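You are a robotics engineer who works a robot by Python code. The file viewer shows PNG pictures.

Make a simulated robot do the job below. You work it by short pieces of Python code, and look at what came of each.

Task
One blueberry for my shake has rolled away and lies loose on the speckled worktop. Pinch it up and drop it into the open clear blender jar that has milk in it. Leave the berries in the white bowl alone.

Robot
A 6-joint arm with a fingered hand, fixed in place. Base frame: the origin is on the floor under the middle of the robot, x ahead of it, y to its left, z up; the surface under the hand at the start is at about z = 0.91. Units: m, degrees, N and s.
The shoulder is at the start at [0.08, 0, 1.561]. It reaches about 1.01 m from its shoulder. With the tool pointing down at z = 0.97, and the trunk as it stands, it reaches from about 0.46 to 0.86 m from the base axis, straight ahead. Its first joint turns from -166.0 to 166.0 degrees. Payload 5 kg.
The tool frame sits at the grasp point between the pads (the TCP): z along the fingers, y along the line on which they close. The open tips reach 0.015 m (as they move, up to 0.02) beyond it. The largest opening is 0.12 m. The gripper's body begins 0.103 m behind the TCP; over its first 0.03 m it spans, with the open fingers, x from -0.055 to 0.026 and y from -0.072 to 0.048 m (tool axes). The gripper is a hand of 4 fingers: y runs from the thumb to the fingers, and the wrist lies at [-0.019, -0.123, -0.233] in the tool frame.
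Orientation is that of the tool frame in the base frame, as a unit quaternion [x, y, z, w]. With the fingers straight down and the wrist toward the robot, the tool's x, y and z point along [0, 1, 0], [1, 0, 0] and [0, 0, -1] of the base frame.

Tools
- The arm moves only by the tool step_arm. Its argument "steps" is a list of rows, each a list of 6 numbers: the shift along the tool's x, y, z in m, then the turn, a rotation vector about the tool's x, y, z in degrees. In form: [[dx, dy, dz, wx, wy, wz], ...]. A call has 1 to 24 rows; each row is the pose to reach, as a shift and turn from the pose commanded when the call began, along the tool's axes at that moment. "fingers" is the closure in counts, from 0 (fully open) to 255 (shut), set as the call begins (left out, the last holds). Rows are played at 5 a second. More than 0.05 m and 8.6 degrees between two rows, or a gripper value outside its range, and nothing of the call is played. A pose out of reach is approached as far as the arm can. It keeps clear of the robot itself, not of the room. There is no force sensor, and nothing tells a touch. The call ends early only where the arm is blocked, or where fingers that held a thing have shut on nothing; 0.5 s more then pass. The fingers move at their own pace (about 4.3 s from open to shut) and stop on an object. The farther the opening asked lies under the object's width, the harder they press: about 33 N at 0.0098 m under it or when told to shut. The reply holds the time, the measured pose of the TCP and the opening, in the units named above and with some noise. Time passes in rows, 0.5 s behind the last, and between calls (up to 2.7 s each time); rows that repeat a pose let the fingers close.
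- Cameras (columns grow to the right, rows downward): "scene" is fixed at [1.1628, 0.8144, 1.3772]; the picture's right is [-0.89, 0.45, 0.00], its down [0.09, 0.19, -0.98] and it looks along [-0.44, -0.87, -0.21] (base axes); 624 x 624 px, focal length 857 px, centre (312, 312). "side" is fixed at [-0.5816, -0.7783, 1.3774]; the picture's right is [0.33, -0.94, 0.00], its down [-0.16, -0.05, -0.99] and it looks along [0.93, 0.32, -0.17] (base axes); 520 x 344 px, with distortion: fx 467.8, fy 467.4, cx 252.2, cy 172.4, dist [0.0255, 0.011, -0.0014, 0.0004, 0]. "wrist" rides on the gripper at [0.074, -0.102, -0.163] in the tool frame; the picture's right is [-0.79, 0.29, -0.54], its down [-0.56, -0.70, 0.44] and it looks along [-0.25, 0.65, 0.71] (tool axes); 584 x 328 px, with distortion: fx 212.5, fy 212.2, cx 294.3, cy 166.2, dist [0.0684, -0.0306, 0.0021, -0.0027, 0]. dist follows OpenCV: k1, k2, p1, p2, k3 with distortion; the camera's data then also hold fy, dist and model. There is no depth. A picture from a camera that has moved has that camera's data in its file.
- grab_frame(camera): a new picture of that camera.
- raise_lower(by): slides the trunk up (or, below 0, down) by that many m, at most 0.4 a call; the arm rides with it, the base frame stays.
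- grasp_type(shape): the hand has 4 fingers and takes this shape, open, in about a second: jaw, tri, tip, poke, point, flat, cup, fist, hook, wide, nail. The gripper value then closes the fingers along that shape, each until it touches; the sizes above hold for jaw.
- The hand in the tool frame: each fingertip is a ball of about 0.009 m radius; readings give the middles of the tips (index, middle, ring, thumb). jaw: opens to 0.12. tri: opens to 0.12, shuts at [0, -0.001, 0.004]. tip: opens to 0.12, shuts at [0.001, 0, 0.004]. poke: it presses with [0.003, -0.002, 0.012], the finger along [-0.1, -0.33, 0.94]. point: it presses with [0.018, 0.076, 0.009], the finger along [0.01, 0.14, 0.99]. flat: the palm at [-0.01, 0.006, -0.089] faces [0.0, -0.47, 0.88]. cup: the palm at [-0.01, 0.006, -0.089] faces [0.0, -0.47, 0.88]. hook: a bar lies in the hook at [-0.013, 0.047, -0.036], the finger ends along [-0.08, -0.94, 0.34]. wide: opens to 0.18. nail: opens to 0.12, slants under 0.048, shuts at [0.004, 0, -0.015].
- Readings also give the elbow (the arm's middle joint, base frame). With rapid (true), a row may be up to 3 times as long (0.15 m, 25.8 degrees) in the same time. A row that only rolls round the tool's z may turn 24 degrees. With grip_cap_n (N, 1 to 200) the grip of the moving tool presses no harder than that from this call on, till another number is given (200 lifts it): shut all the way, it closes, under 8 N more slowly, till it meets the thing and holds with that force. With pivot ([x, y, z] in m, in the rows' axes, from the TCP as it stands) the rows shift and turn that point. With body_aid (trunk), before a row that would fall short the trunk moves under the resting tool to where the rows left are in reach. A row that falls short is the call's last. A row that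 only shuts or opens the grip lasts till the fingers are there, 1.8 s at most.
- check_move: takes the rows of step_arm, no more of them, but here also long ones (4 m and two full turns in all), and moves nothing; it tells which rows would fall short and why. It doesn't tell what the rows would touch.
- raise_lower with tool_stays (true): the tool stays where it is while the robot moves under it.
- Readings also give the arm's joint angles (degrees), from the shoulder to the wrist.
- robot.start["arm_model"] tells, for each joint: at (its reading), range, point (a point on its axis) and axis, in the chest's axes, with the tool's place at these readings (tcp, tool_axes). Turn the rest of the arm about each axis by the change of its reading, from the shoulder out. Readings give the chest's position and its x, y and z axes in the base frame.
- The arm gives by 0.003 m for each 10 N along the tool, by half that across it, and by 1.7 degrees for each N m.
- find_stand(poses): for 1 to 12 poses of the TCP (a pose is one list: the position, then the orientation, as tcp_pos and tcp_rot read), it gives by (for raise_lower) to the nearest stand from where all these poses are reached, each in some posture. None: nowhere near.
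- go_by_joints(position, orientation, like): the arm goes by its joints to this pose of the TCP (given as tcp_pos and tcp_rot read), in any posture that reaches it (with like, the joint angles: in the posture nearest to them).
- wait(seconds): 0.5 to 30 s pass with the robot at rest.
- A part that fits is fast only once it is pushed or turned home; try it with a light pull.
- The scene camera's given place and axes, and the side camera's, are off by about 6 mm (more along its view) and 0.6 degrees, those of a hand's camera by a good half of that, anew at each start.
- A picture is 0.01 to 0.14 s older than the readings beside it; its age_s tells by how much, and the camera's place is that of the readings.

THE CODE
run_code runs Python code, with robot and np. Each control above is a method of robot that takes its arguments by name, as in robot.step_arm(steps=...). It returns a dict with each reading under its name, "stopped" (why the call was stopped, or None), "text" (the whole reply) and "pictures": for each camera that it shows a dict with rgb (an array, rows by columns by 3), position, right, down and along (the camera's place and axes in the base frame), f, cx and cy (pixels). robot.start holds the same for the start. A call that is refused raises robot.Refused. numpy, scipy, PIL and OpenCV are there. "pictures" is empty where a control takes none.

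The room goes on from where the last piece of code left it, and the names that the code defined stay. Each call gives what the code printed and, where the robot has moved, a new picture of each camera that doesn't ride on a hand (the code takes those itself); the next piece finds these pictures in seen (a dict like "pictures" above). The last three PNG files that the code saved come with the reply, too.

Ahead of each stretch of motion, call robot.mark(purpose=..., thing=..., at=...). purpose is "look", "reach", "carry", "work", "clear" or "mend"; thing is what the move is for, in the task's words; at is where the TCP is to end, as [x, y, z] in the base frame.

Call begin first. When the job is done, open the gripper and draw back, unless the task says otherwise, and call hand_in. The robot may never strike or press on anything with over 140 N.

Request:
begin()

```text
The code runs in /workdir/runs/start0.
clock: 0.0
tcp_pos: [0.7086, 0.1061, 1.3451]
tcp_rot: [0.707, 0.707, -0.001, -0.001]
finger_gap: 0.1195
shape: jaw
fingertips: [[0.0074, 0.0678, 0.0037], [-0.0139, 0.0697, 0.0048], [-0.036, 0.0686, -0.0006], [-0.0006, -0.0692, 0.0018]]
joint angles: [-10.0, 44.3, 0.0, 108.4, -6.7, -115.6, 5.1]
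elbow: [0.3865, 0.0544, 1.2963]
trunk travel left (down, up): [-0.84, 0.0]
chest position: [0.0118, 0.0005, 1.5616]
chest axes: [[1.0, 0.0, -0.0072], [0.0, 1.0, 0.0003], [0.0072, -0.0003, 1.0]]
at 0 s; pictures: scene, side
```

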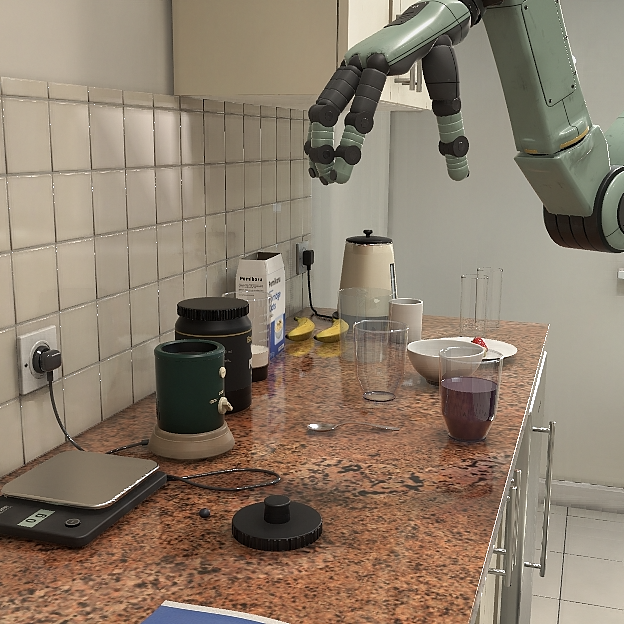

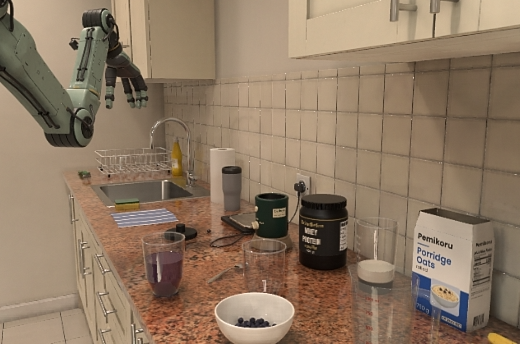

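```python
from PIL import Image
import cv2
print(robot.start.keys())
print(robot.start['arm_model'])
P={}
for c in ['scene','side','wrist']:
    r=robot.grab_frame(camera=c)
    P[c]=r['pictures'][c]
    print(c,{k:v for k,v in P[c].items() if k!='rgb'})
def save(p,name,box=None,s=2):
    im=Image.fromarray(p['rgb'] if isinstance(p,dict) else p)
    if box: im=im.crop(box)
    im=im.resize((int(im.width*s),int(im.height*s)),Image.BICUBIC); im.save(name)
save(P['scene'],'a.png',s=2); save(P['side'],'b.png',s=3); save(P['wrist'],'c.png',s=2.5)
print(r['text'])
```

```text
dict_keys(['stopped', 'text', 'clock', 'tcp_pos', 'tcp_rot', 'finger_gap', 'shape', 'fingertips', 'joint angles', 'elbow', 'trunk travel left (down, up)', 'chest position', 'chest axes', 'pictures', 'arm_model'])
{'at': [-10.02, 44.27, 0.0, 108.44, -6.7, -115.64, 5.09], 'range': [[-164.0, 164.0], [-66.0, 124.0], [0.0, 0.0], [2.0, 147.0], [-164.0, 164.0], [-115.0, 115.0], [-172.0, 172.0]], 'point': [[0.068, 0.0006, 0.1042], [0.0688, 0.0005, -0.0008], [0.1533, 0.0153, -0.0877], [0.3778, 0.0547, -0.2631], [0.4602, 0.0694, -0.1836], [0.5631, 0.0879, 0.0225], [0.6059, 0.0879, -0.0329]], 'axis': [[0.0072, -0.0003, -1.0], [0.1739, -0.9848, 0.0016], [0.0, 0.0, 0.0], [0.1739, -0.9848, 0.0016], [0.4451, 0.08, 0.8919], [0.0702, -0.9961, 0.0544], [0.6123, 0.0, -0.7907]], 'slides': [False, False, False, False, False, False, False], 'tcp': [0.6891, 0.1073, -0.2089], 'tool_axes': [[0.0, 1.0, 0.0], [0.9999, 0.0, 0.0131], [0.0131, 0.0, -0.9999]]}
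scene {'position': array([1.1628, 0.8144, 1.3772]), 'right': array([-0.8939,  0.4484,  0.    ]), 'down': array([ 0.0928,  0.1851, -0.9783]), 'along': array([-0.4386, -0.8745, -0.2071]), 'f': 857.2, 'cx': 312.0, 'cy': 312.0, 'age_s': 0.023}
side {'position': array([-0.5816, -0.7783,  1.3774]), 'right': array([ 0.3273, -0.9449,  0.    ]), 'down': array([-0.1563, -0.0541, -0.9862]), 'along': array([ 0.9319,  0.3228, -0.1654]), 'f': 467.8, 'cx': 252.2, 'cy': 172.4, 'fy': 467.4, 'dist': array([ 0.0255,  0.011 , -0.0014,  0.0004,  0.    ]), 'model': 'radial', 'age_s': 0.034}
wrist {'position': array([0.6067, 0.1802, 1.508 ]), 'right': array([ 0.289 , -0.7898,  0.541 ]), 'down': array([-0.7013, -0.5594, -0.4419]), 'along': array([ 0.6516, -0.2518, -0.7156]), 'f': 212.5, 'cx': 294.3, 'cy': 166.2, 'fy': 212.2, 'dist': array([ 0.0684, -0.0306,  0.0021, -0.0027,  0.    ]), 'model': 'radial', 'age_s': 0.05}
taken
at 0 s; pictures: a.png, b.png, c.png
```

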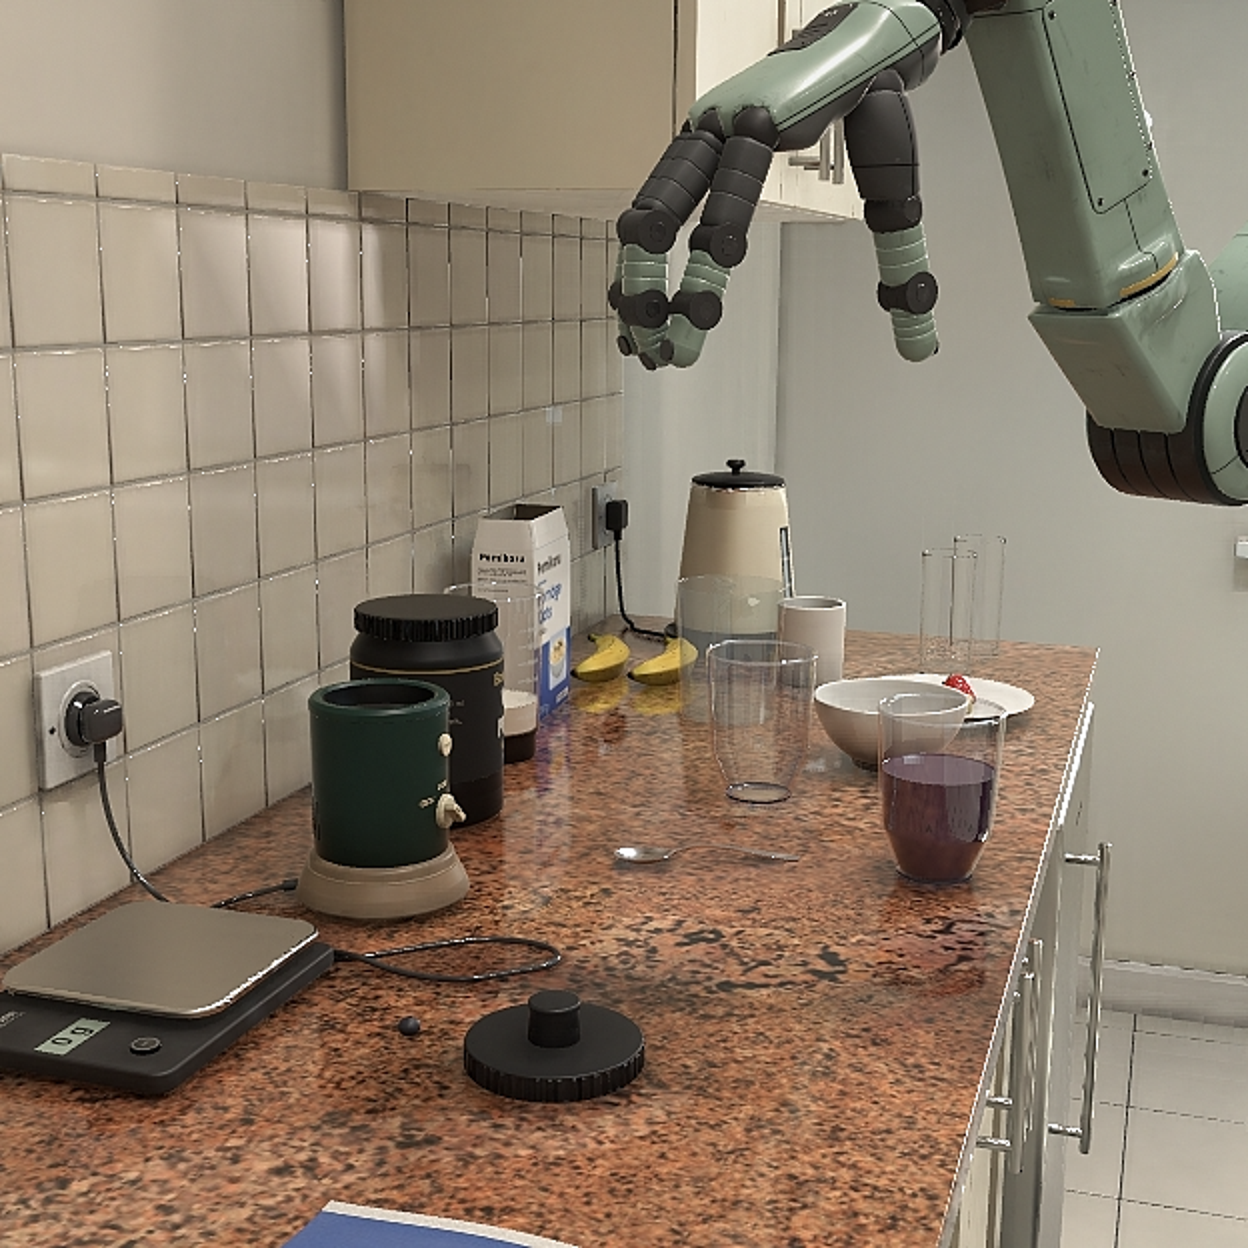

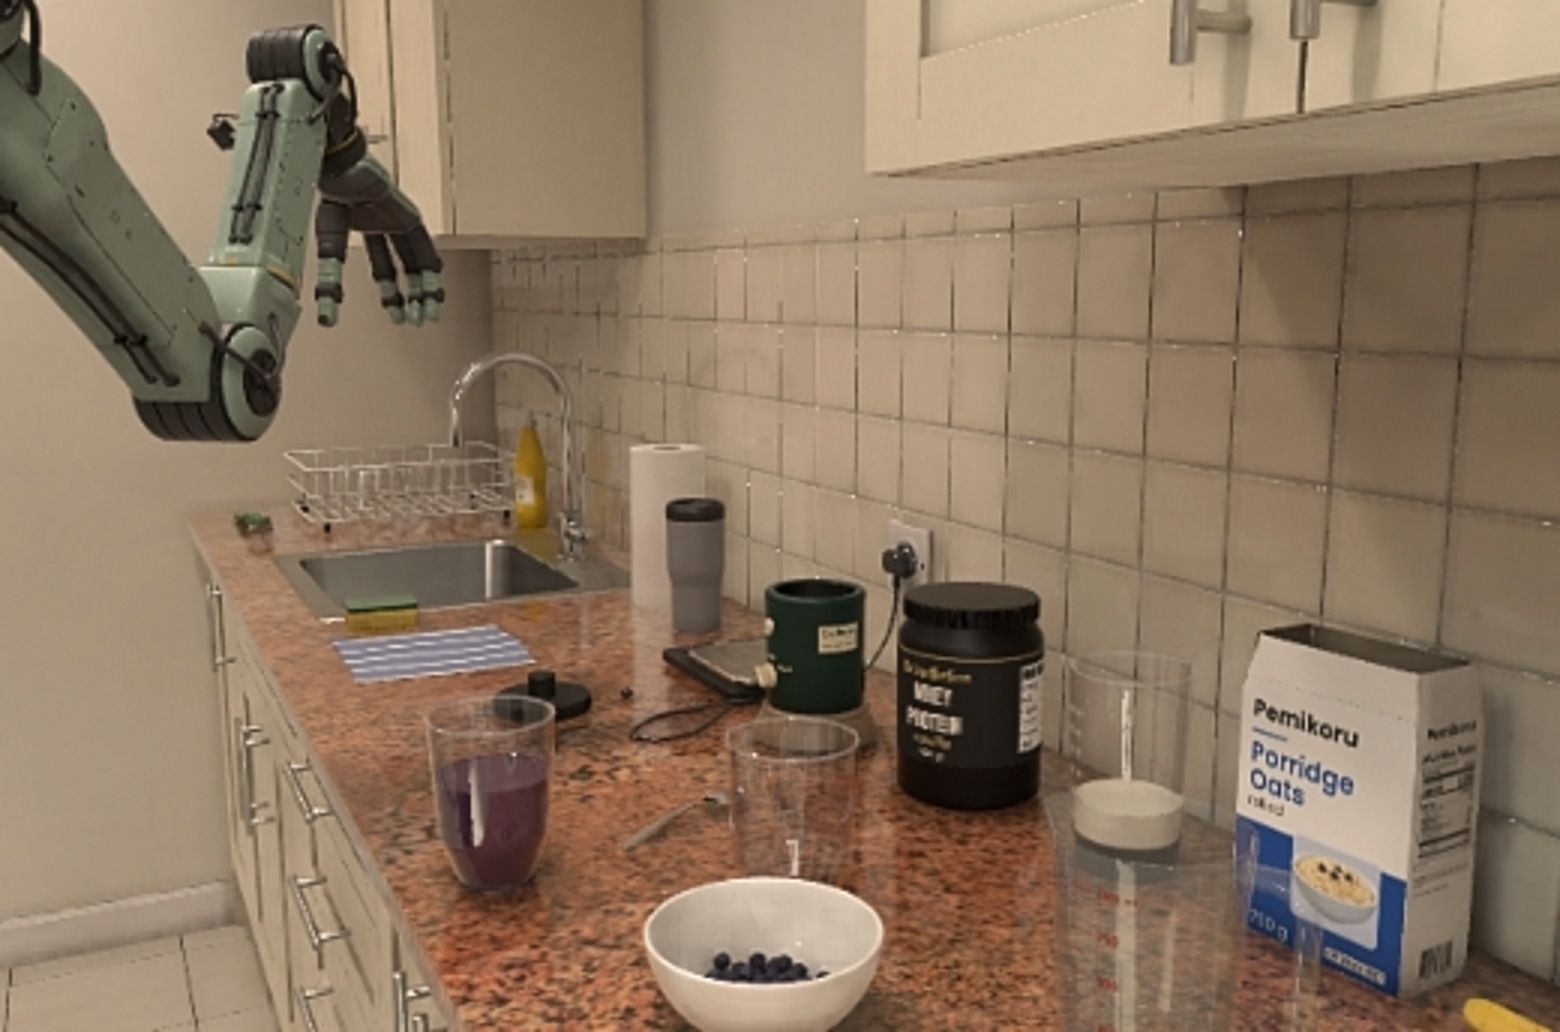

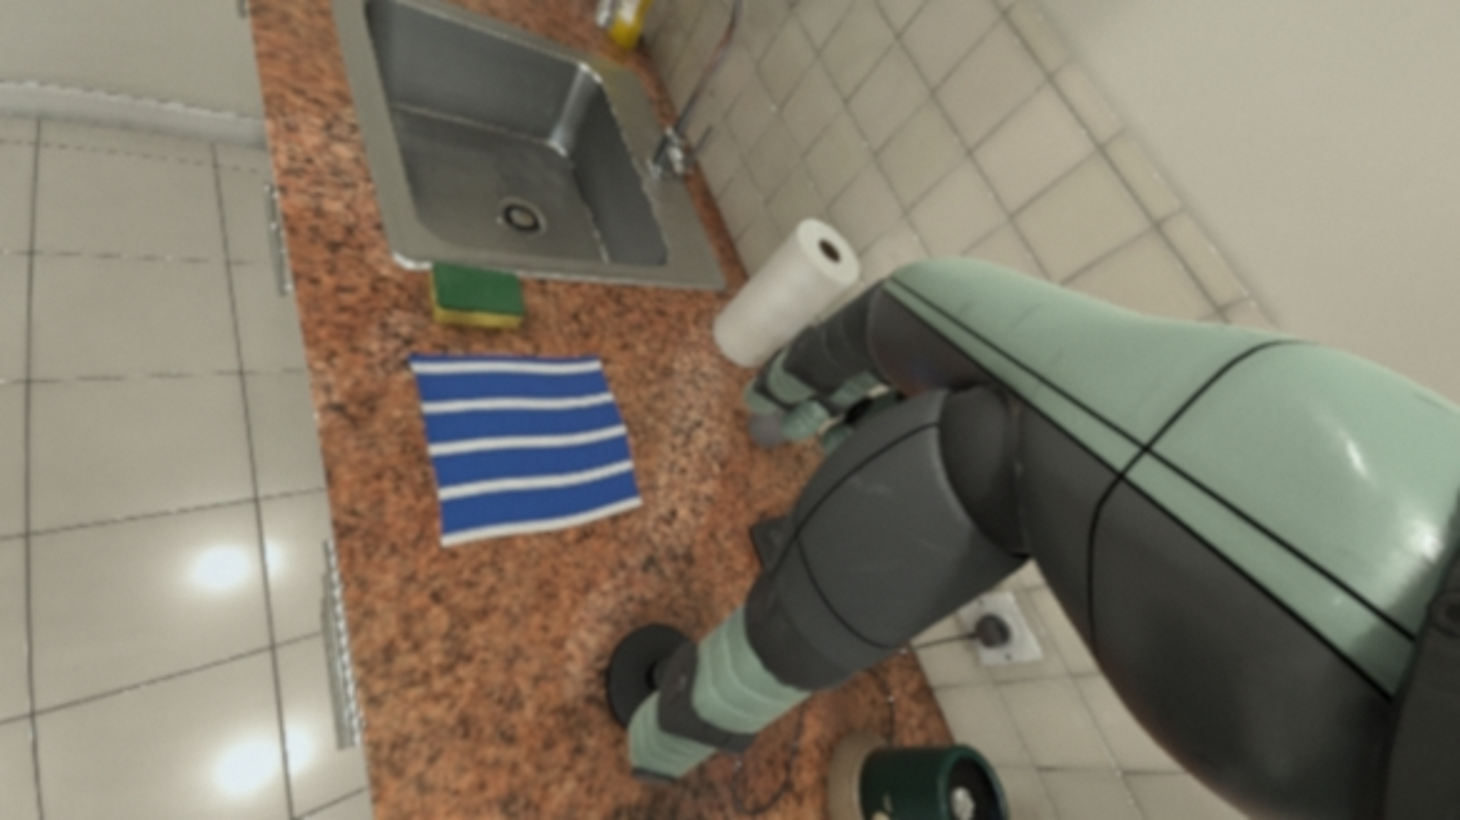

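```python
from scipy.spatial.transform import Rotation as R
def avg(c,n=8):
    ps=[robot.grab_frame(camera=c)['pictures'][c] for _ in range(n)]
    p=dict(ps[-1]); p['rgb']=np.mean([q['rgb'].astype(float) for q in ps],0).round().astype(np.uint8)
    for k in ['position','right','down','along']: p[k]=np.mean([q[k] for q in ps],0)
    return p
def KD(p):
    return np.array([[p['f'],0,p['cx']],[0,p.get('fy',p['f']),p['cy']],[0,0,1.]]), np.array(p.get('dist',np.zeros(5)),float)
def ray(p,u,v):
    K,D=KD(p)
    x,y=cv2.undistortPointsIter(np.array([[[u,v]]],float),K,D,None,None,(3,100,1e-9))[0,0]
    d=p['right']*x+p['down']*y+p['along']; return p['position'],d/np.linalg.norm(d)
def onz(p,u,v,z):
    o,d=ray(p,u,v); return o+d*(z-o[2])/d[2]
def proj(p,X):
    X=np.atleast_2d(X)-p['position']; C=X@np.array([p['right'],p['down'],p['along']]).T
    K,D=KD(p); return cv2.projectPoints(C,np.zeros(3),np.zeros(3),K,D)[0][:,0]
def tri(rs):
    A=np.zeros((3,3));b=np.zeros(3)
    for o,d in rs:
        M=np.eye(3)-np.outer(d,d);A+=M;b+=M@o
    X=np.linalg.solve(A,b)
    return X,[np.linalg.norm(np.cross(X-o,d)) for o,d in rs]
S0=avg('scene');D0=avg('side');W0=avg('wrist')
save(S0,'a.png',(165,480,265,550),12); save(D0,'b.png',(160,205,260,275),12); save(D0,'c.png',(330,200,430,310),10)
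np.set_printoptions(precision=4,suppress=True)
print(tri([ray(S0,204.5,513),ray(D0,209,231)]))
print(onz(S0,204.5,513,.916),onz(D0,209,231,.916))
print(robot.grab_frame(camera='scene')['text'])
```

```text
(array([ 0.8384, -0.1294,  0.9125]), [np.float64(0.00044381021327989087), np.float64(0.00044381021327967674)])
[ 0.8408 -0.1231  0.916 ] [ 0.8264 -0.1346  0.916 ]
taken
at 0 s; pictures: a.png, b.png, c.png
```

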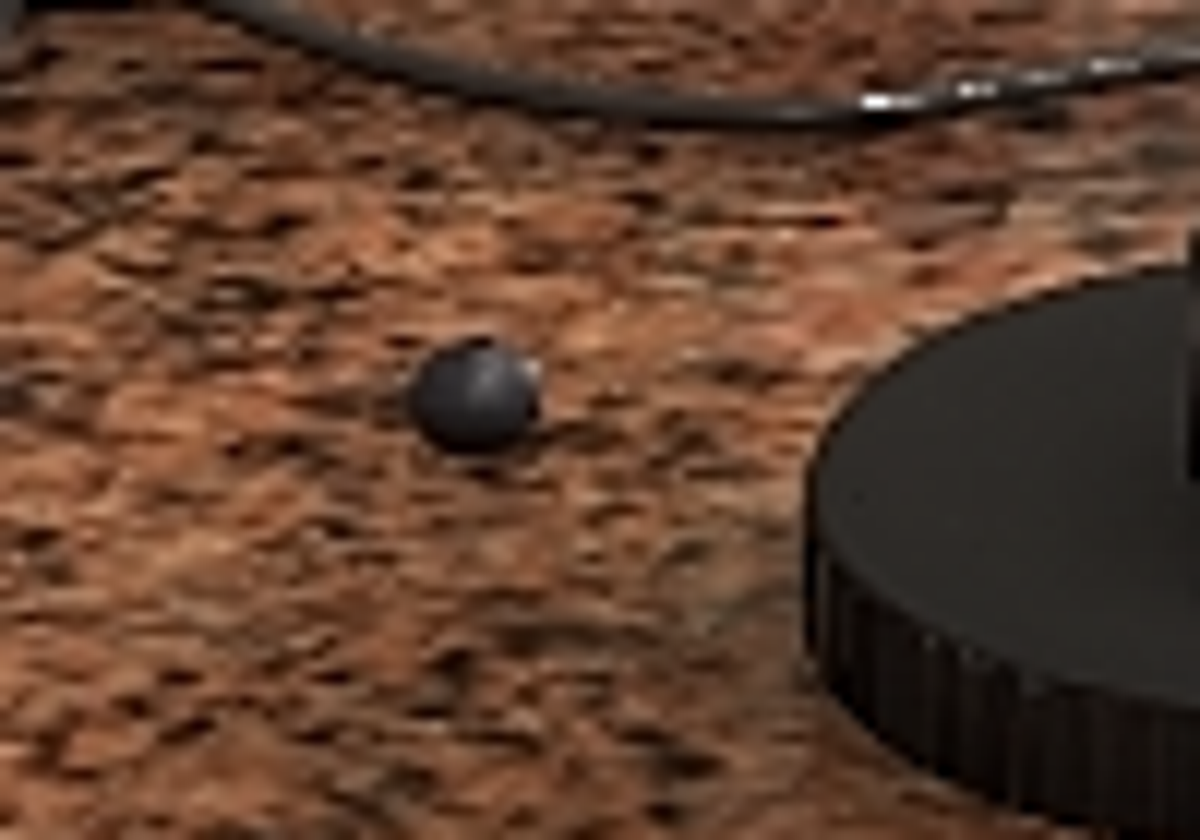

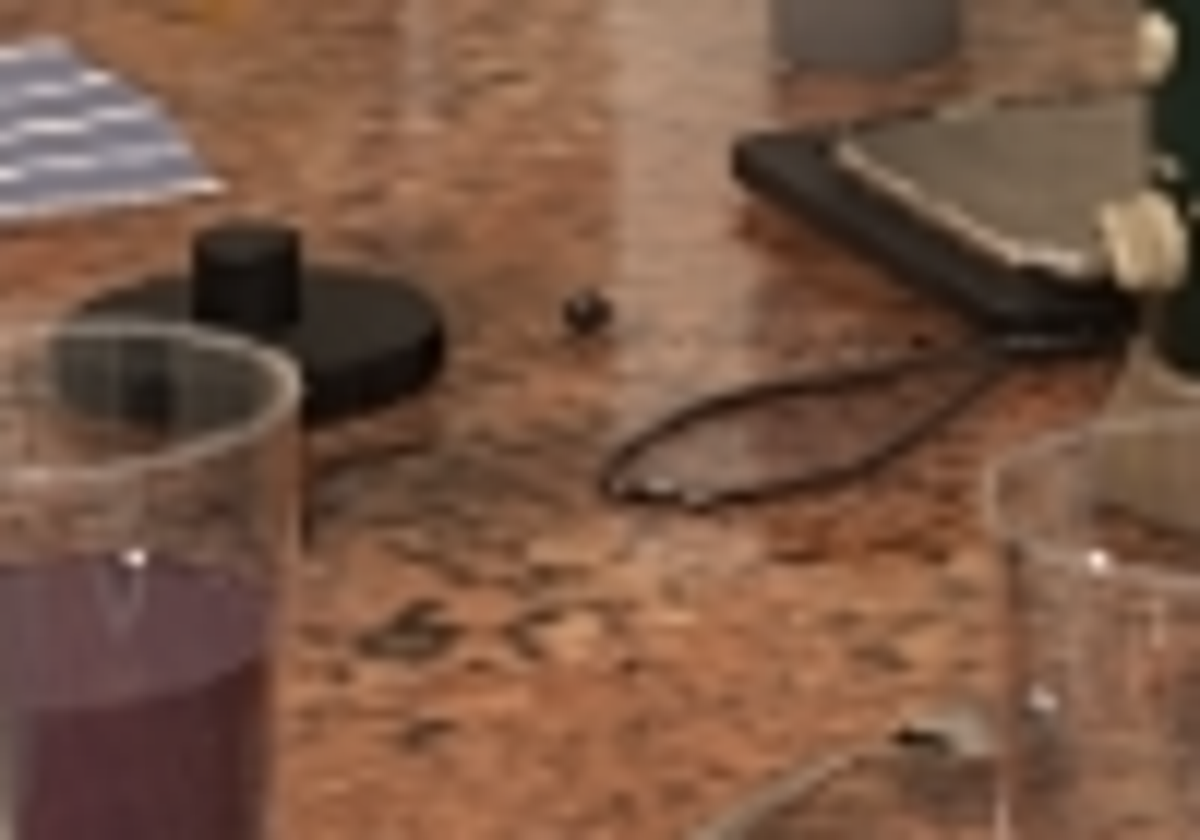

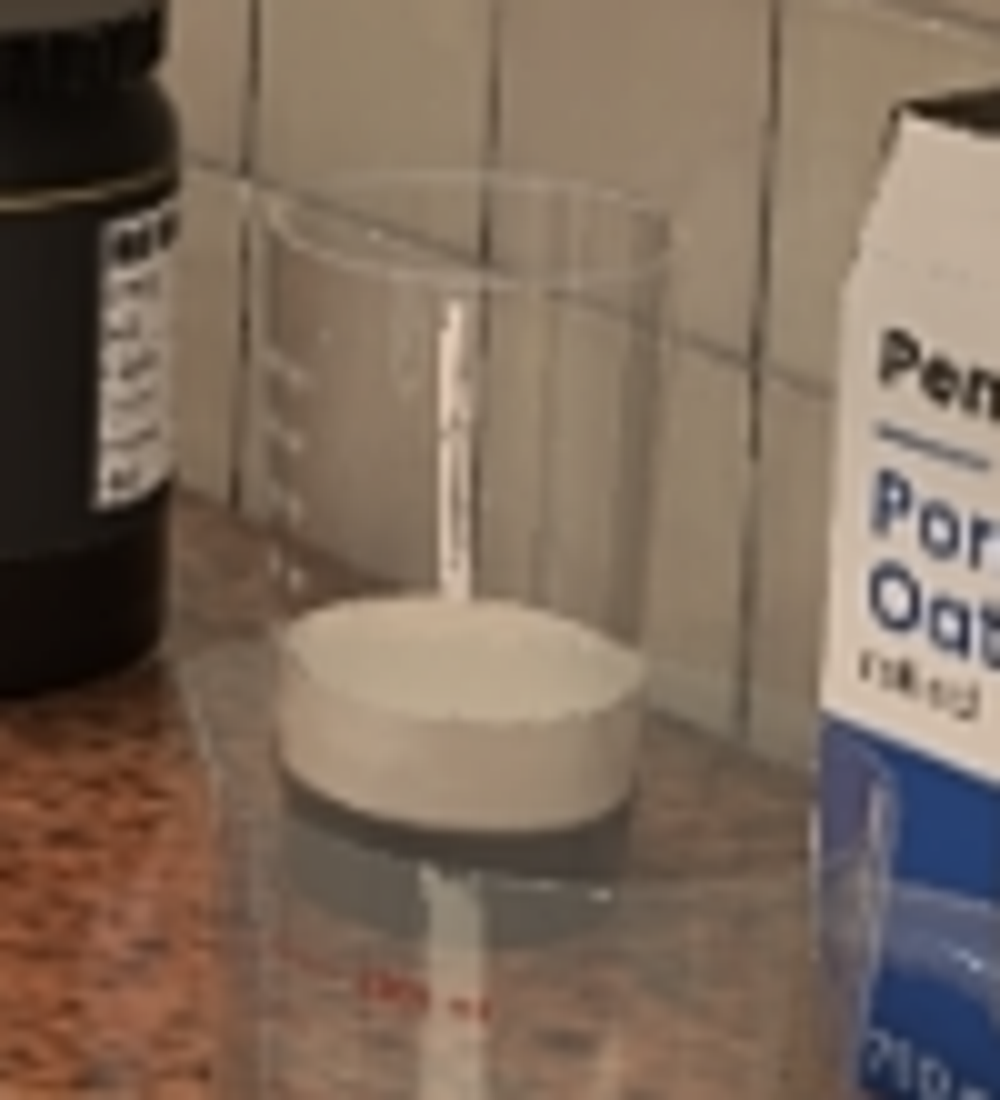

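```python
save(S0,'a.png',(200,270,300,400),9)
save(S0,'b.png',(280,60,500,210),6)
save(D0,'c.png',(80,40,170,120),12)
print('lid knob top',tri([ray(S0,277,499.5),ray(D0,180.6,225)]))
print('base top',tri([ray(S0,190,348),ray(D0,271.7,196)]))
print('tub top',tri([ray(S0,213,303.5),ray(D0,324,199)]))
print('jar rim',tri([ray(S0,246.5,295),ray(D0,376.8,222.7)]))
print('smoothie rim',tri([ray(S0,471,355),ray(D0,163.5,238)]))
print('empty rim',tri([ray(S0,381.5,327),ray(D0,264,246)]))
print('bowl rim',tri([ray(S0,446,348),ray(D0,254.7,310.5)]))
for n,(u,v,z) in dict(scale_near=(82,547,.91),scale_far=(166,485,.91),cord1=(280,478,.91),cord2=(232,490,.91),cord3=(190,482,.91),lidL=(232,528,.92),lidR=(322,528,.92),wall1=(0,476,.91),wall2=(150,397,.91),edge1=(470,624,.91),edge2=(549,325,.91)).items(): print(n,onz(S0,u,v,z))
for n,(u,v,z) in dict(wall1=(520,327,.91),wall2=(245,199,.91),scalec=(221.5,217,.93),scaled=(243,231,.93)).items(): print(n,onz(D0,u,v,z))
print('cab corner',tri([ray(S0,348,95),ray(D0,289,57.5)]))
```

```text
lid knob top (array([ 0.7716, -0.057 ,  0.9456]), [np.float64(0.0011520529494425749), np.float64(0.0011520529494425502)])
base top (array([ 0.7721, -0.3718,  1.0638]), [np.float64(0.0030253489280981267), np.float64(0.003025348928098037)])
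tub top (array([ 0.6687, -0.5526,  1.0896]), [np.float64(0.003240226565311634), np.float64(0.00324022656531154)])
jar rim (array([ 0.5453, -0.7031,  1.0686]), [np.float64(0.0036272265468098074), np.float64(0.0036272265468092453)])
smoothie rim (array([ 0.3664, -0.2251,  1.0373]), [np.float64(0.0007354076684139285), np.float64(0.0007354076684141453)])
empty rim (array([ 0.382 , -0.4701,  1.036 ]), [np.float64(0.004180424275442894), np.float64(0.004180424275443002)])
bowl rim (array([ 0.2121, -0.5068,  0.9673]), [np.float64(0.002106793685701646), np.float64(0.0021067936857019276)])
scale_near [ 0.9924 -0.1136  0.91  ]
scale_far [ 0.8537 -0.2406  0.91  ]
cord1 [ 0.7065 -0.1934  0.91  ]
cord2 [ 0.7803 -0.1854  0.91  ]
cord3 [ 0.8216 -0.2357  0.91  ]
lidL [ 0.8284 -0.0622  0.92  ]
lidR [ 0.7338 -0.0147  0.92  ]
wall1 [ 1.0496 -0.3733  0.91  ]
wall2 [ 0.7627 -0.6311  0.91  ]
edge1 [0.6903 0.2134 0.91  ]
edge2 [-0.2778 -0.7596  0.91  ]
wall1 [ 0.4388 -0.9976  0.91  ]
wall2 [ 1.3551 -0.0731  0.91  ]
scalec [ 0.9622 -0.1238  0.93  ]
scaled [ 0.8205 -0.2604  0.93  ]
cab corner (array([ 0.4257, -0.5145,  1.4458]), [np.float64(0.00888944261815539), np.float64(0.008889442618155444)])
at 0 s; pictures: a.png, b.png, c.png
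```

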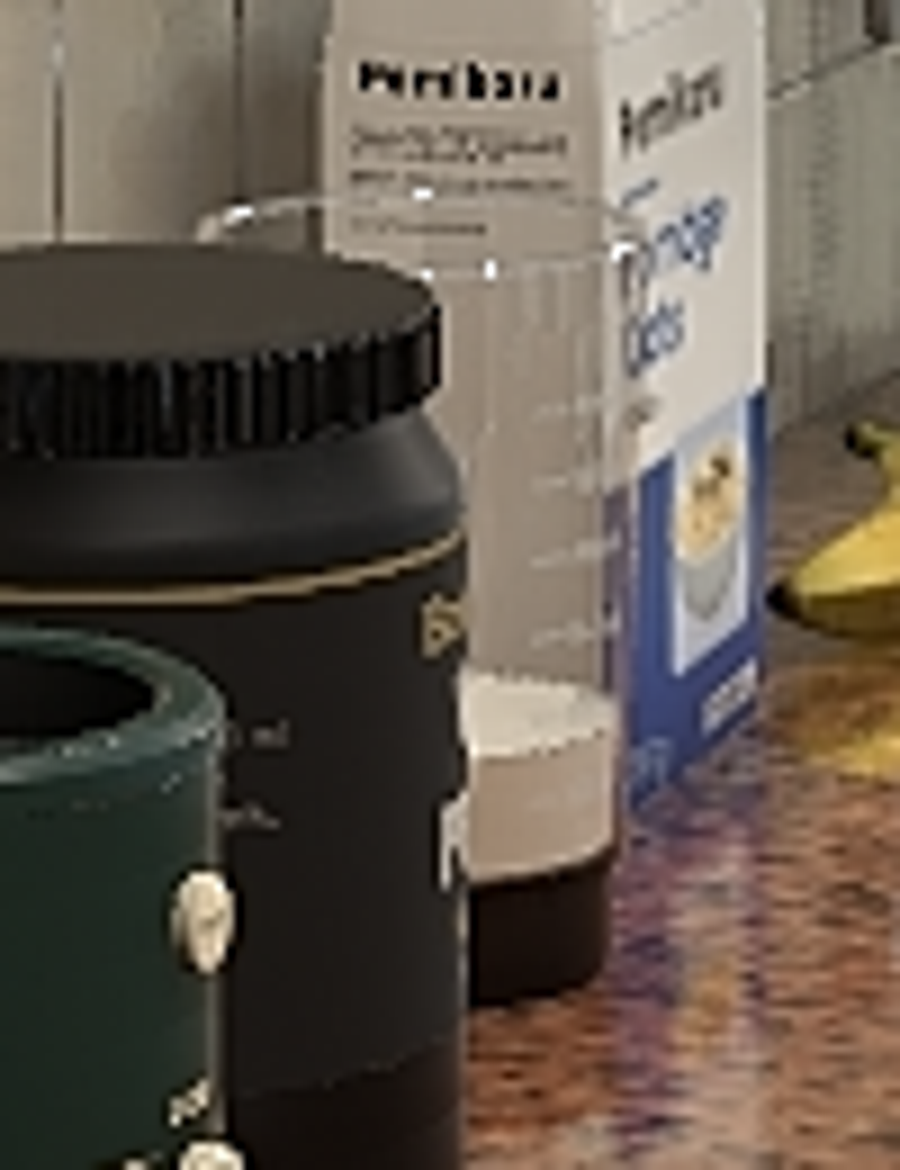

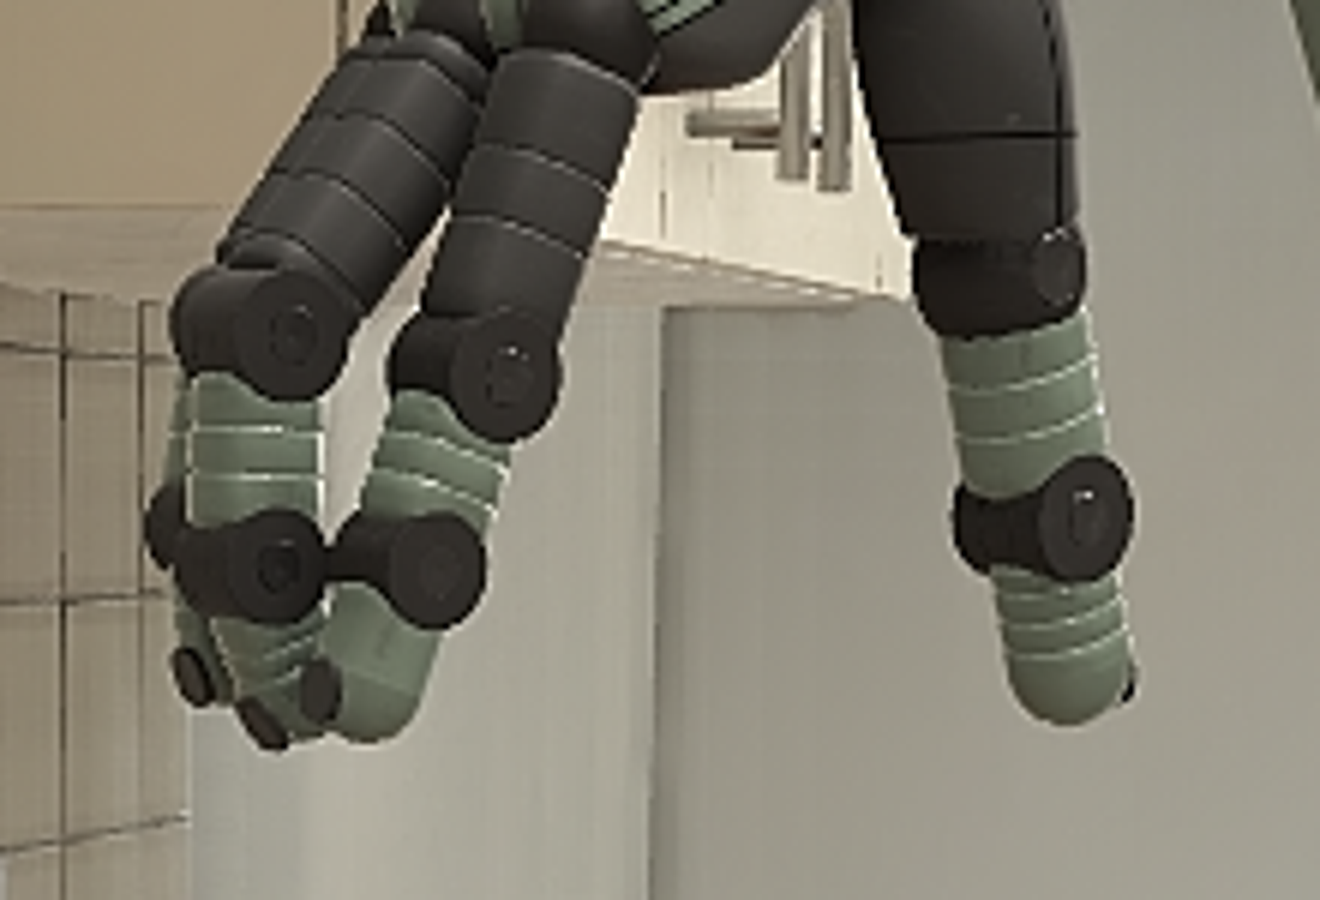

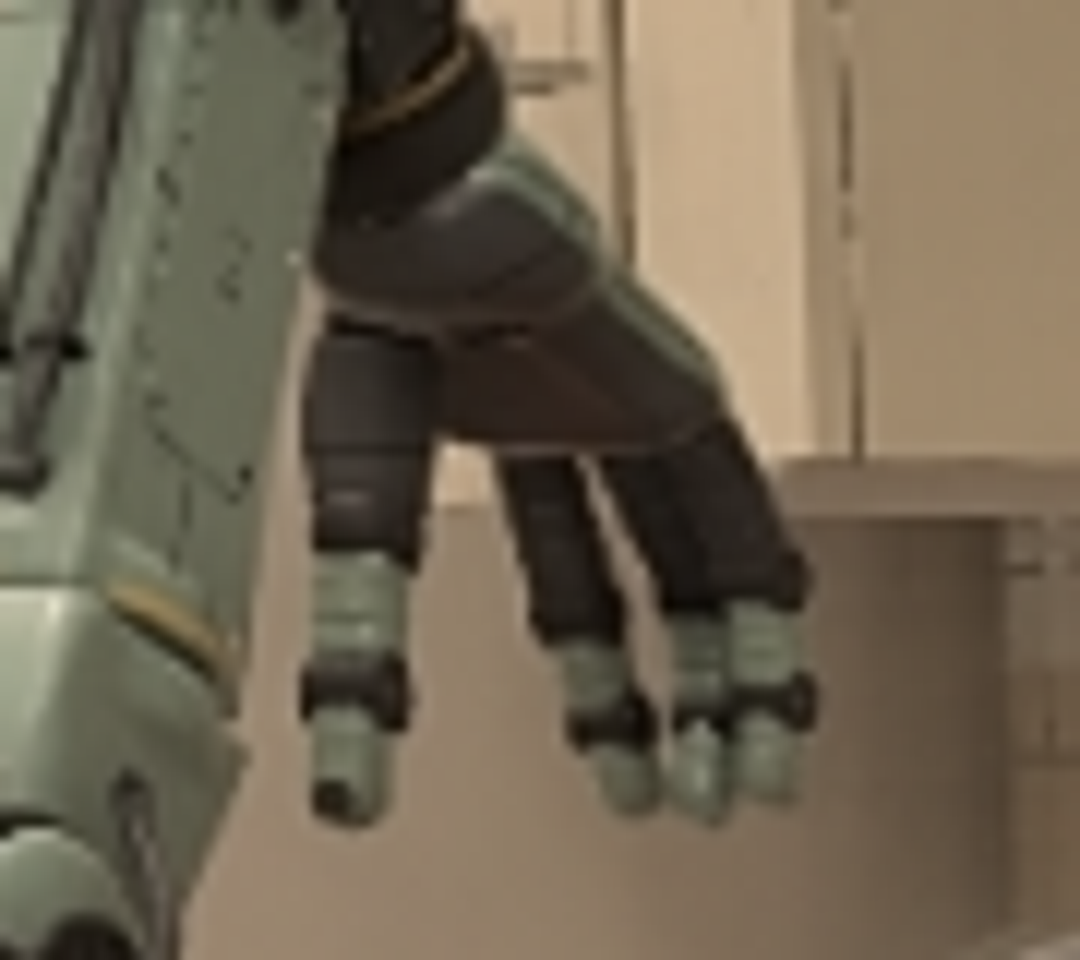

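```python
st=robot.start
def pose(r): return np.array(r['tcp_pos']),R.from_quat(r['tcp_rot'])
def tips(r):
    p,q=pose(r); return p+q.apply(np.array(r['fingertips']))
T=tips(st); print(T)
print('scene pred',proj(S0,T[[0,3]]),'seen',(340.8,174.7),(457.7,171.3))
print('side pred',proj(D0,T[[0,3]]),'seen',(132.3,105.2),(109.3,105.8))
print('wrist pred',proj(W0,T[[0,3]]))
Rdown=R.from_matrix(np.array([[0,1,0],[1,0,0],[0,0,-1.]]).T)
def ori(yaw,tilt=0): return R.from_euler('z',yaw,degrees=True)*R.from_euler('y',-tilt,degrees=True)*Rdown
print(ori(-50,20).apply([0,0,1]))
B=np.array([0.838,-0.129,0.915]); J=np.array([0.545,-0.703,1.07])
def pl(p,q): return [float(x) for x in list(p)+list(q.as_quat())]
for ps in ([pl([.838,-.129,.90],ori(-10))],[pl(J+[0,0,.02],ori(-55,0))],[pl(J+[0,0,.02],ori(-55,15))],[pl([.85,-.13,.89],ori(-10)),pl(J+[0,0,.0],ori(-55,15))]):
    print(robot.find_stand(poses=ps)['text'])
save(W0,'a.png',(150,90,420,328),5)
```

```text
[[0.7764 0.1135 1.3412]
 [0.7783 0.0922 1.3401]
 [0.7772 0.0701 1.3455]
 [0.6394 0.1055 1.3435]]
scene pred [[345.7825 170.5011]
 [462.1272 165.0598]] seen (340.8, 174.7) (457.7, 171.3)
side pred [[132.4658 104.794 ]
 [109.1836 104.9758]] seen (132.3, 105.2) (109.3, 105.8)
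wrist pred [[304.1889 159.3341]
 [265.7798 292.3376]]
[ 0.2198 -0.262  -0.9397]
by: -0.4
by: None
by: -0.2
by: -0.3
at 0 s; pictures: scene, side, a.png
```

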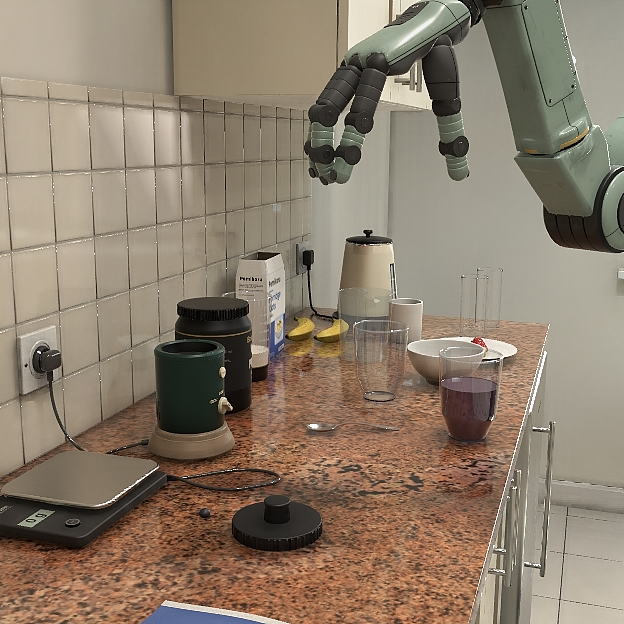

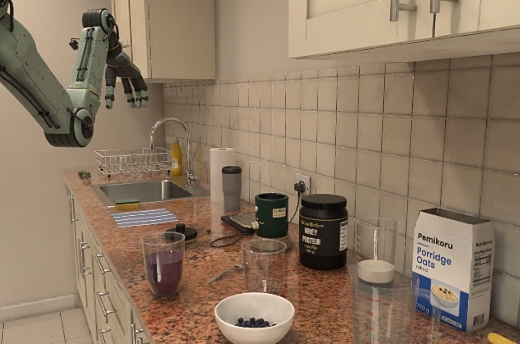

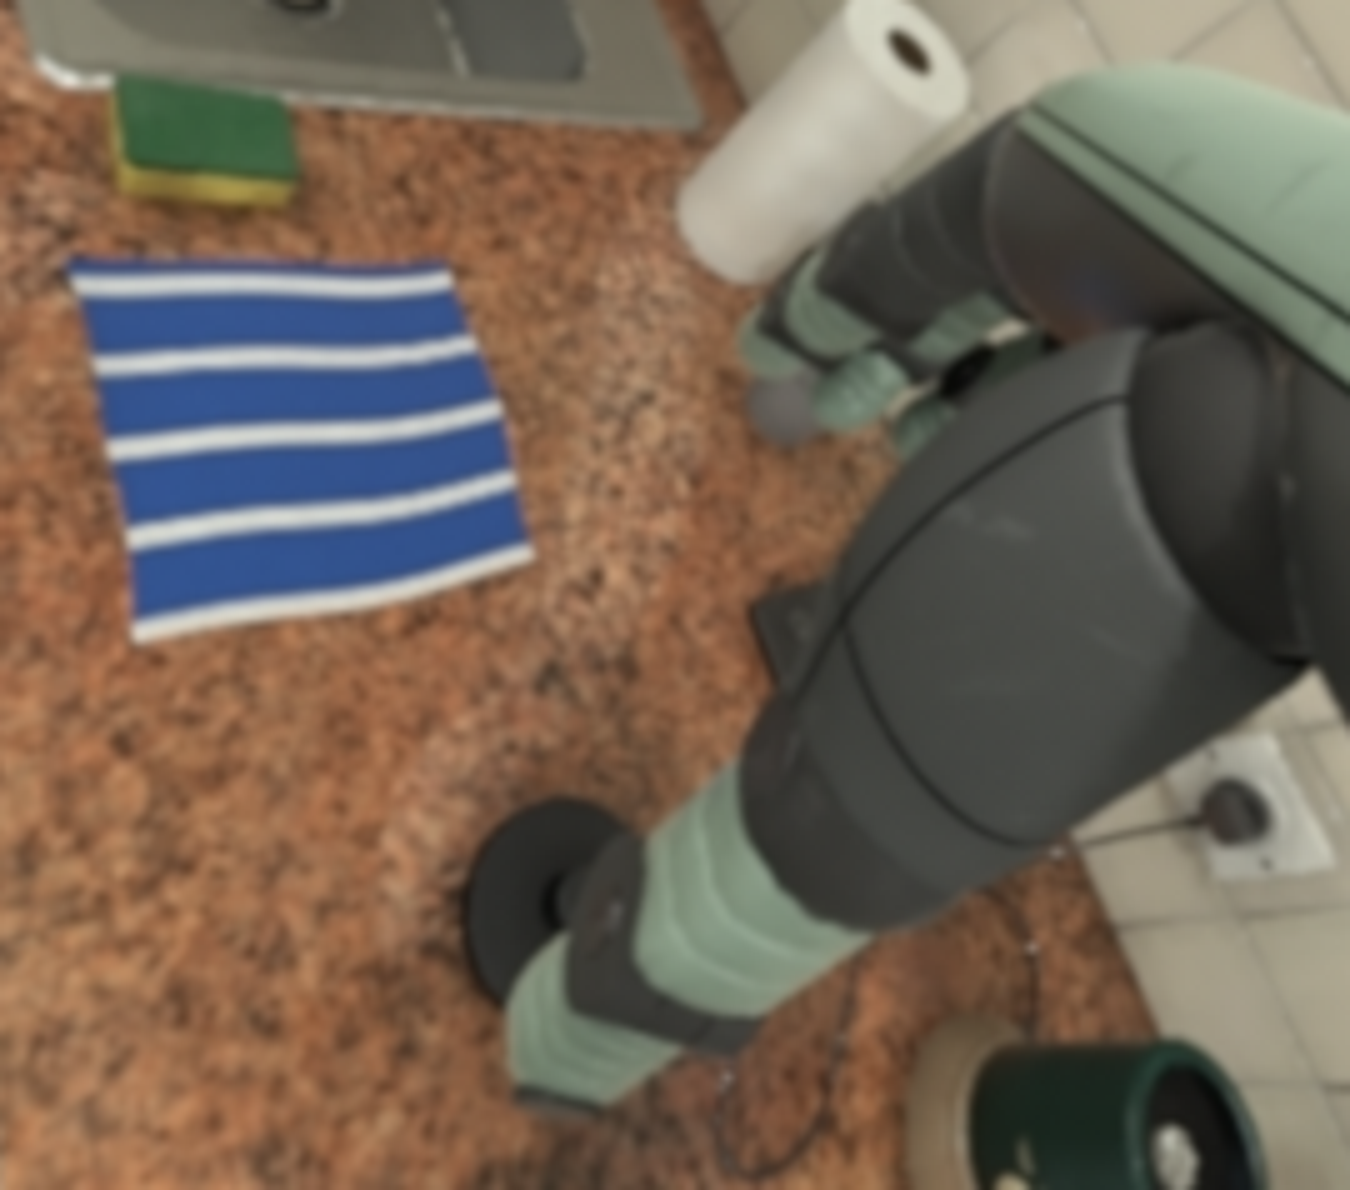

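```python
from scipy.optimize import least_squares
from scipy.spatial.transform import Slerp
am=st['arm_model']; q0=np.array(am['at']); PT=np.array(am['point']); AX=np.array(am['axis'])
CP=np.array(st['chest position']); CA=np.array(st['chest axes'])
def fk(q,dz=0):
    Rm=np.eye(3);t=np.zeros(3);pts=[]
    for i in range(7):
        pts.append(Rm@PT[i]+t)
        if i==2: continue
        Ri=R.from_rotvec(AX[i]*np.radians(q[i]-q0[i])).as_matrix()
        t=t+Rm@(PT[i]-Ri@PT[i]); Rm=Rm@Ri
    w=lambda x: CP+[0,0,dz]+np.array(x)@CA
    return w(Rm@np.array(am['tcp'])+t),R.from_matrix(CA.T@Rm@np.array(am['tool_axes']).T),w(pts)
print(fk(q0)[0],fk(q0)[1].as_quat(),fk(q0)[2])
rg=np.array(am['range']);rg[2]=[-1,1]
def ik(p,o,dz,qi=None):
    qi=np.clip(q0 if qi is None else qi,rg[:,0]+.1,rg[:,1]-.1)
    def f(q):
        a,b,_=fk(q,dz); return np.r_[a-p,0.3*(b*o.inv()).as_rotvec()]
    s=least_squares(f,qi,bounds=(rg[:,0],rg[:,1])); return s.x,np.linalg.norm(s.fun)
for dz in [0,-.1,-.15,-.2,-.3]:
    for n,p,o in [('berry',[.838,-.129,.903],ori(-10)),('jar15',J+[0,0,.01],ori(-55,15)),('jar20',J+[0,0,.01],ori(-55,20))]:
        q,e=ik(np.array(p),o,dz); pts=fk(q,dz)[2]
        print(dz,n,q.round(1),round(e,4),'elbow',pts[3].round(3),'wrist',pts[5].round(3))
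```

```text
[0.6994 0.1079 1.3478] [0.7071 0.7071 0.0022 0.002 ] [[0.0806 0.0011 1.6653]
 [0.0806 0.001  1.5603]
 [0.1645 0.0158 1.4728]
 [0.3877 0.0553 1.2958]
 [0.4707 0.07   1.3747]
 [0.5751 0.0884 1.5801]
 [0.6175 0.0884 1.5244]]
0 berry [ 11.3  50.8   1.   11.9   1.4 -24.4  -2.2] 0.02 elbow [ 0.414 -0.066  1.333] wrist [ 0.693 -0.122  1.143]
0 jar15 [ 58.7  47.3   1.   42.5   4.7 -38.   -6. ] 0.0001 elbow [ 0.25  -0.277  1.313] wrist [ 0.426 -0.567  1.273]
0 jar20 [ 58.8  43.7   1.   46.9   5.7 -33.7  -6.8] 0.0 elbow [ 0.241 -0.263  1.293] wrist [ 0.417 -0.554  1.257]
-0.1 berry [ 11.4  43.5   1.   43.7   1.1 -50.2  -1.8] 0.0 elbow [ 0.383 -0.06   1.191] wrist [ 0.713 -0.127  1.136]
-0.1 jar15 [ 58.7  47.9   0.   58.2   3.6 -54.2  -4.4] 0.0 elbow [ 0.251 -0.279  1.216] wrist [ 0.426 -0.567  1.273]
-0.1 jar20 [ 58.8  44.4   0.   62.2   4.2 -49.8  -4.7] 0.0 elbow [ 0.243 -0.266  1.197] wrist [ 0.417 -0.554  1.257]
-0.15 berry [ 11.4  42.5   0.   53.9   1.  -59.5  -1.6] 0.0 elbow [ 0.378 -0.059  1.136] wrist [ 0.714 -0.127  1.136]
-0.15 jar15 [ 58.7  50.    0.   62.6   3.3 -60.7  -3.9] 0.0 elbow [ 0.256 -0.287  1.178] wrist [ 0.426 -0.567  1.273]
-0.15 jar20 [ 58.8  46.5   0.   66.8   3.8 -56.4  -4.2] 0.0 elbow [ 0.247 -0.274  1.158] wrist [ 0.417 -0.554  1.257]
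-0.2 berry [ 11.4  43.2   0.   61.1   0.9 -67.3  -1.5] 0.0 elbow [ 0.381 -0.06   1.09 ] wrist [ 0.714 -0.127  1.136]
-0.2 jar15 [ 58.7  52.9   0.   65.5   3.2 -66.5  -3.5] 0.0 elbow [ 0.261 -0.296  1.146] wrist [ 0.426 -0.567  1.273]
-0.2 jar20 [ 58.8  49.3   0.   70.    3.6 -62.4  -3.7] 0.0 elbow [ 0.254 -0.285  1.124] wrist [ 0.417 -0.554  1.257]
-0.3 berry [ 11.4  47.5   1.   70.    0.9 -80.5  -1.3] 0.0 elbow [ 0.4   -0.064  1.014] wrist [ 0.714 -0.127  1.136]
-0.3 jar15 [ 58.7  60.6   0.   67.4   3.  -76.1  -3. ] 0.0 elbow [ 0.275 -0.318  1.094] wrist [ 0.426 -0.567  1.273]
-0.3 jar20 [ 58.8  57.    0.   72.5   3.3 -72.6  -3.1] 0.0 elbow [ 0.268 -0.309  1.071] wrist [ 0.417 -0.554  1.257]
at 0 s; pictures: none, as the robot has not moved
```

```python
def rows_to(cp,cq,poses):
    return [[float(x) for x in np.r_[cq.inv().apply(np.array(p)-cp),(cq.inv()*q).as_rotvec(degrees=True)]] for p,q in poses]
cp,cq=pose(st)
up=np.array([0,0,.11])
chk=robot.check_move(steps=rows_to(cp,cq,[(np.array([.84,-.129,1.0])+up,ori(-10)),(np.array([.845,-.129,.895])+up,ori(-10)),(np.array([.78,-.2,1.12])+up,ori(-18,10)),(J+[0,0,.06]+up,ori(-55,18)),(J+up,ori(-55,18))]))
print(chk['text'])
```

```text
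every row is in reach
fingertips at the last pose, as now bent (base frame): [[0.588, -0.752, 1.196], [0.57, -0.765, 1.195], [0.552, -0.777, 1.2], [0.506, -0.649, 1.155]]
at 0 s; pictures: scene, side
```

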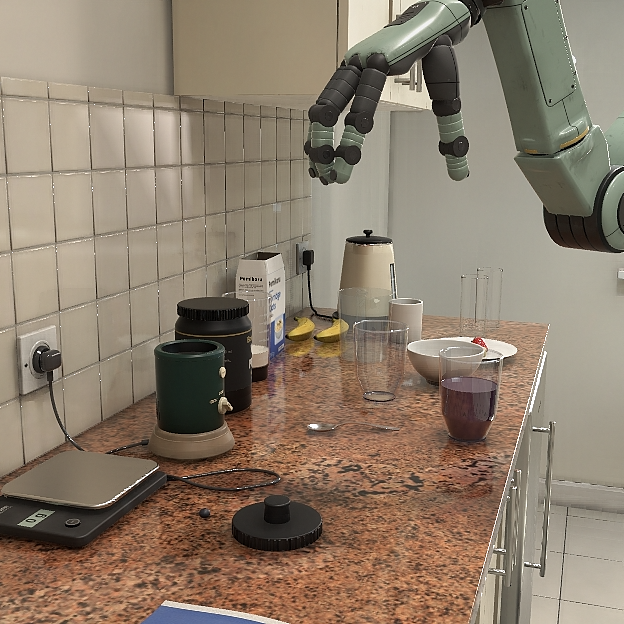

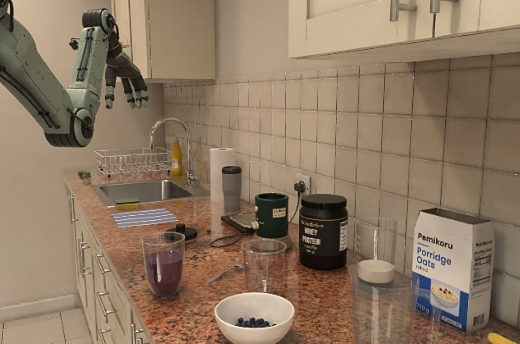

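```python
robot.mark(purpose="reach",thing="loose blueberry",at=[0.838,-0.133,0.91])
r=robot.raise_lower(by=-0.11); print(r['text'])
r=robot.grasp_type(shape='nail'); print(r['text'])
r1=r
S1=avg('scene');D1=avg('side');W1=avg('wrist')
print(proj(S1,tips(r)),proj(D1,tips(r)),proj(W1,B))
save(S1,'a.png',(280,170,500,330),6); save(W1,'b.png',s=2.5); save(S1,'c.png',(160,0,460,140),4)
```

```text
clock: 1.9
tcp_pos: [0.7082, 0.1057, 1.2349]
tcp_rot: [0.707, 0.707, 0.0, -0.002]
finger_gap: 0.1195
shape: jaw
fingertips: [[0.0074, 0.0678, 0.0037], [-0.0139, 0.0697, 0.0048], [-0.036, 0.0686, -0.0006], [0.0003, -0.0713, 0.0019]]
joint angles: [-10.0, 44.4, 0.0, 108.2, -6.7, -115.6, 5.1]
elbow: [0.388, 0.0546, 1.1862]
trunk travel left (down, up): [-0.73, 0.11]
chest position: [0.0105, -0.0005, 1.4529]
chest axes: [[1.0, 0.0, -0.0071], [0.0, 1.0, 0.0004], [0.0071, -0.0004, 1.0]]
clock: 2.8
tcp_pos: [0.708, 0.1058, 1.2346]
tcp_rot: [0.707, 0.707, 0.0, -0.002]
finger_gap: 0.1123
shape: nail
fingertips: [[0.0015, 0.0684, 0.0031], [-0.0112, -0.0035, -0.0536], [-0.0327, -0.0077, -0.06], [0.0003, -0.0713, 0.0019]]
joint angles: [-10.0, 44.4, 0.0, 108.2, -6.7, -115.6, 5.1]
elbow: [0.388, 0.0546, 1.1862]
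trunk travel left (down, up): [-0.73, 0.11]
chest position: [0.0104, -0.0004, 1.4529]
chest axes: [[1.0, 0.0, -0.007], [0.0, 1.0, 0.0003], [0.007, -0.0003, 1.0]]
[[341.7085 286.8325]
 [399.5523 222.4523]
 [391.7679 213.9977]
 [460.7236 274.2441]] [[135.5146 137.8549]
 [125.623  122.1276]
 [130.6153 120.3297]
 [110.3886 141.2787]] [[312.7064 250.6967]]
at 6 s; pictures: scene, side, a.png, b.png, c.png
```

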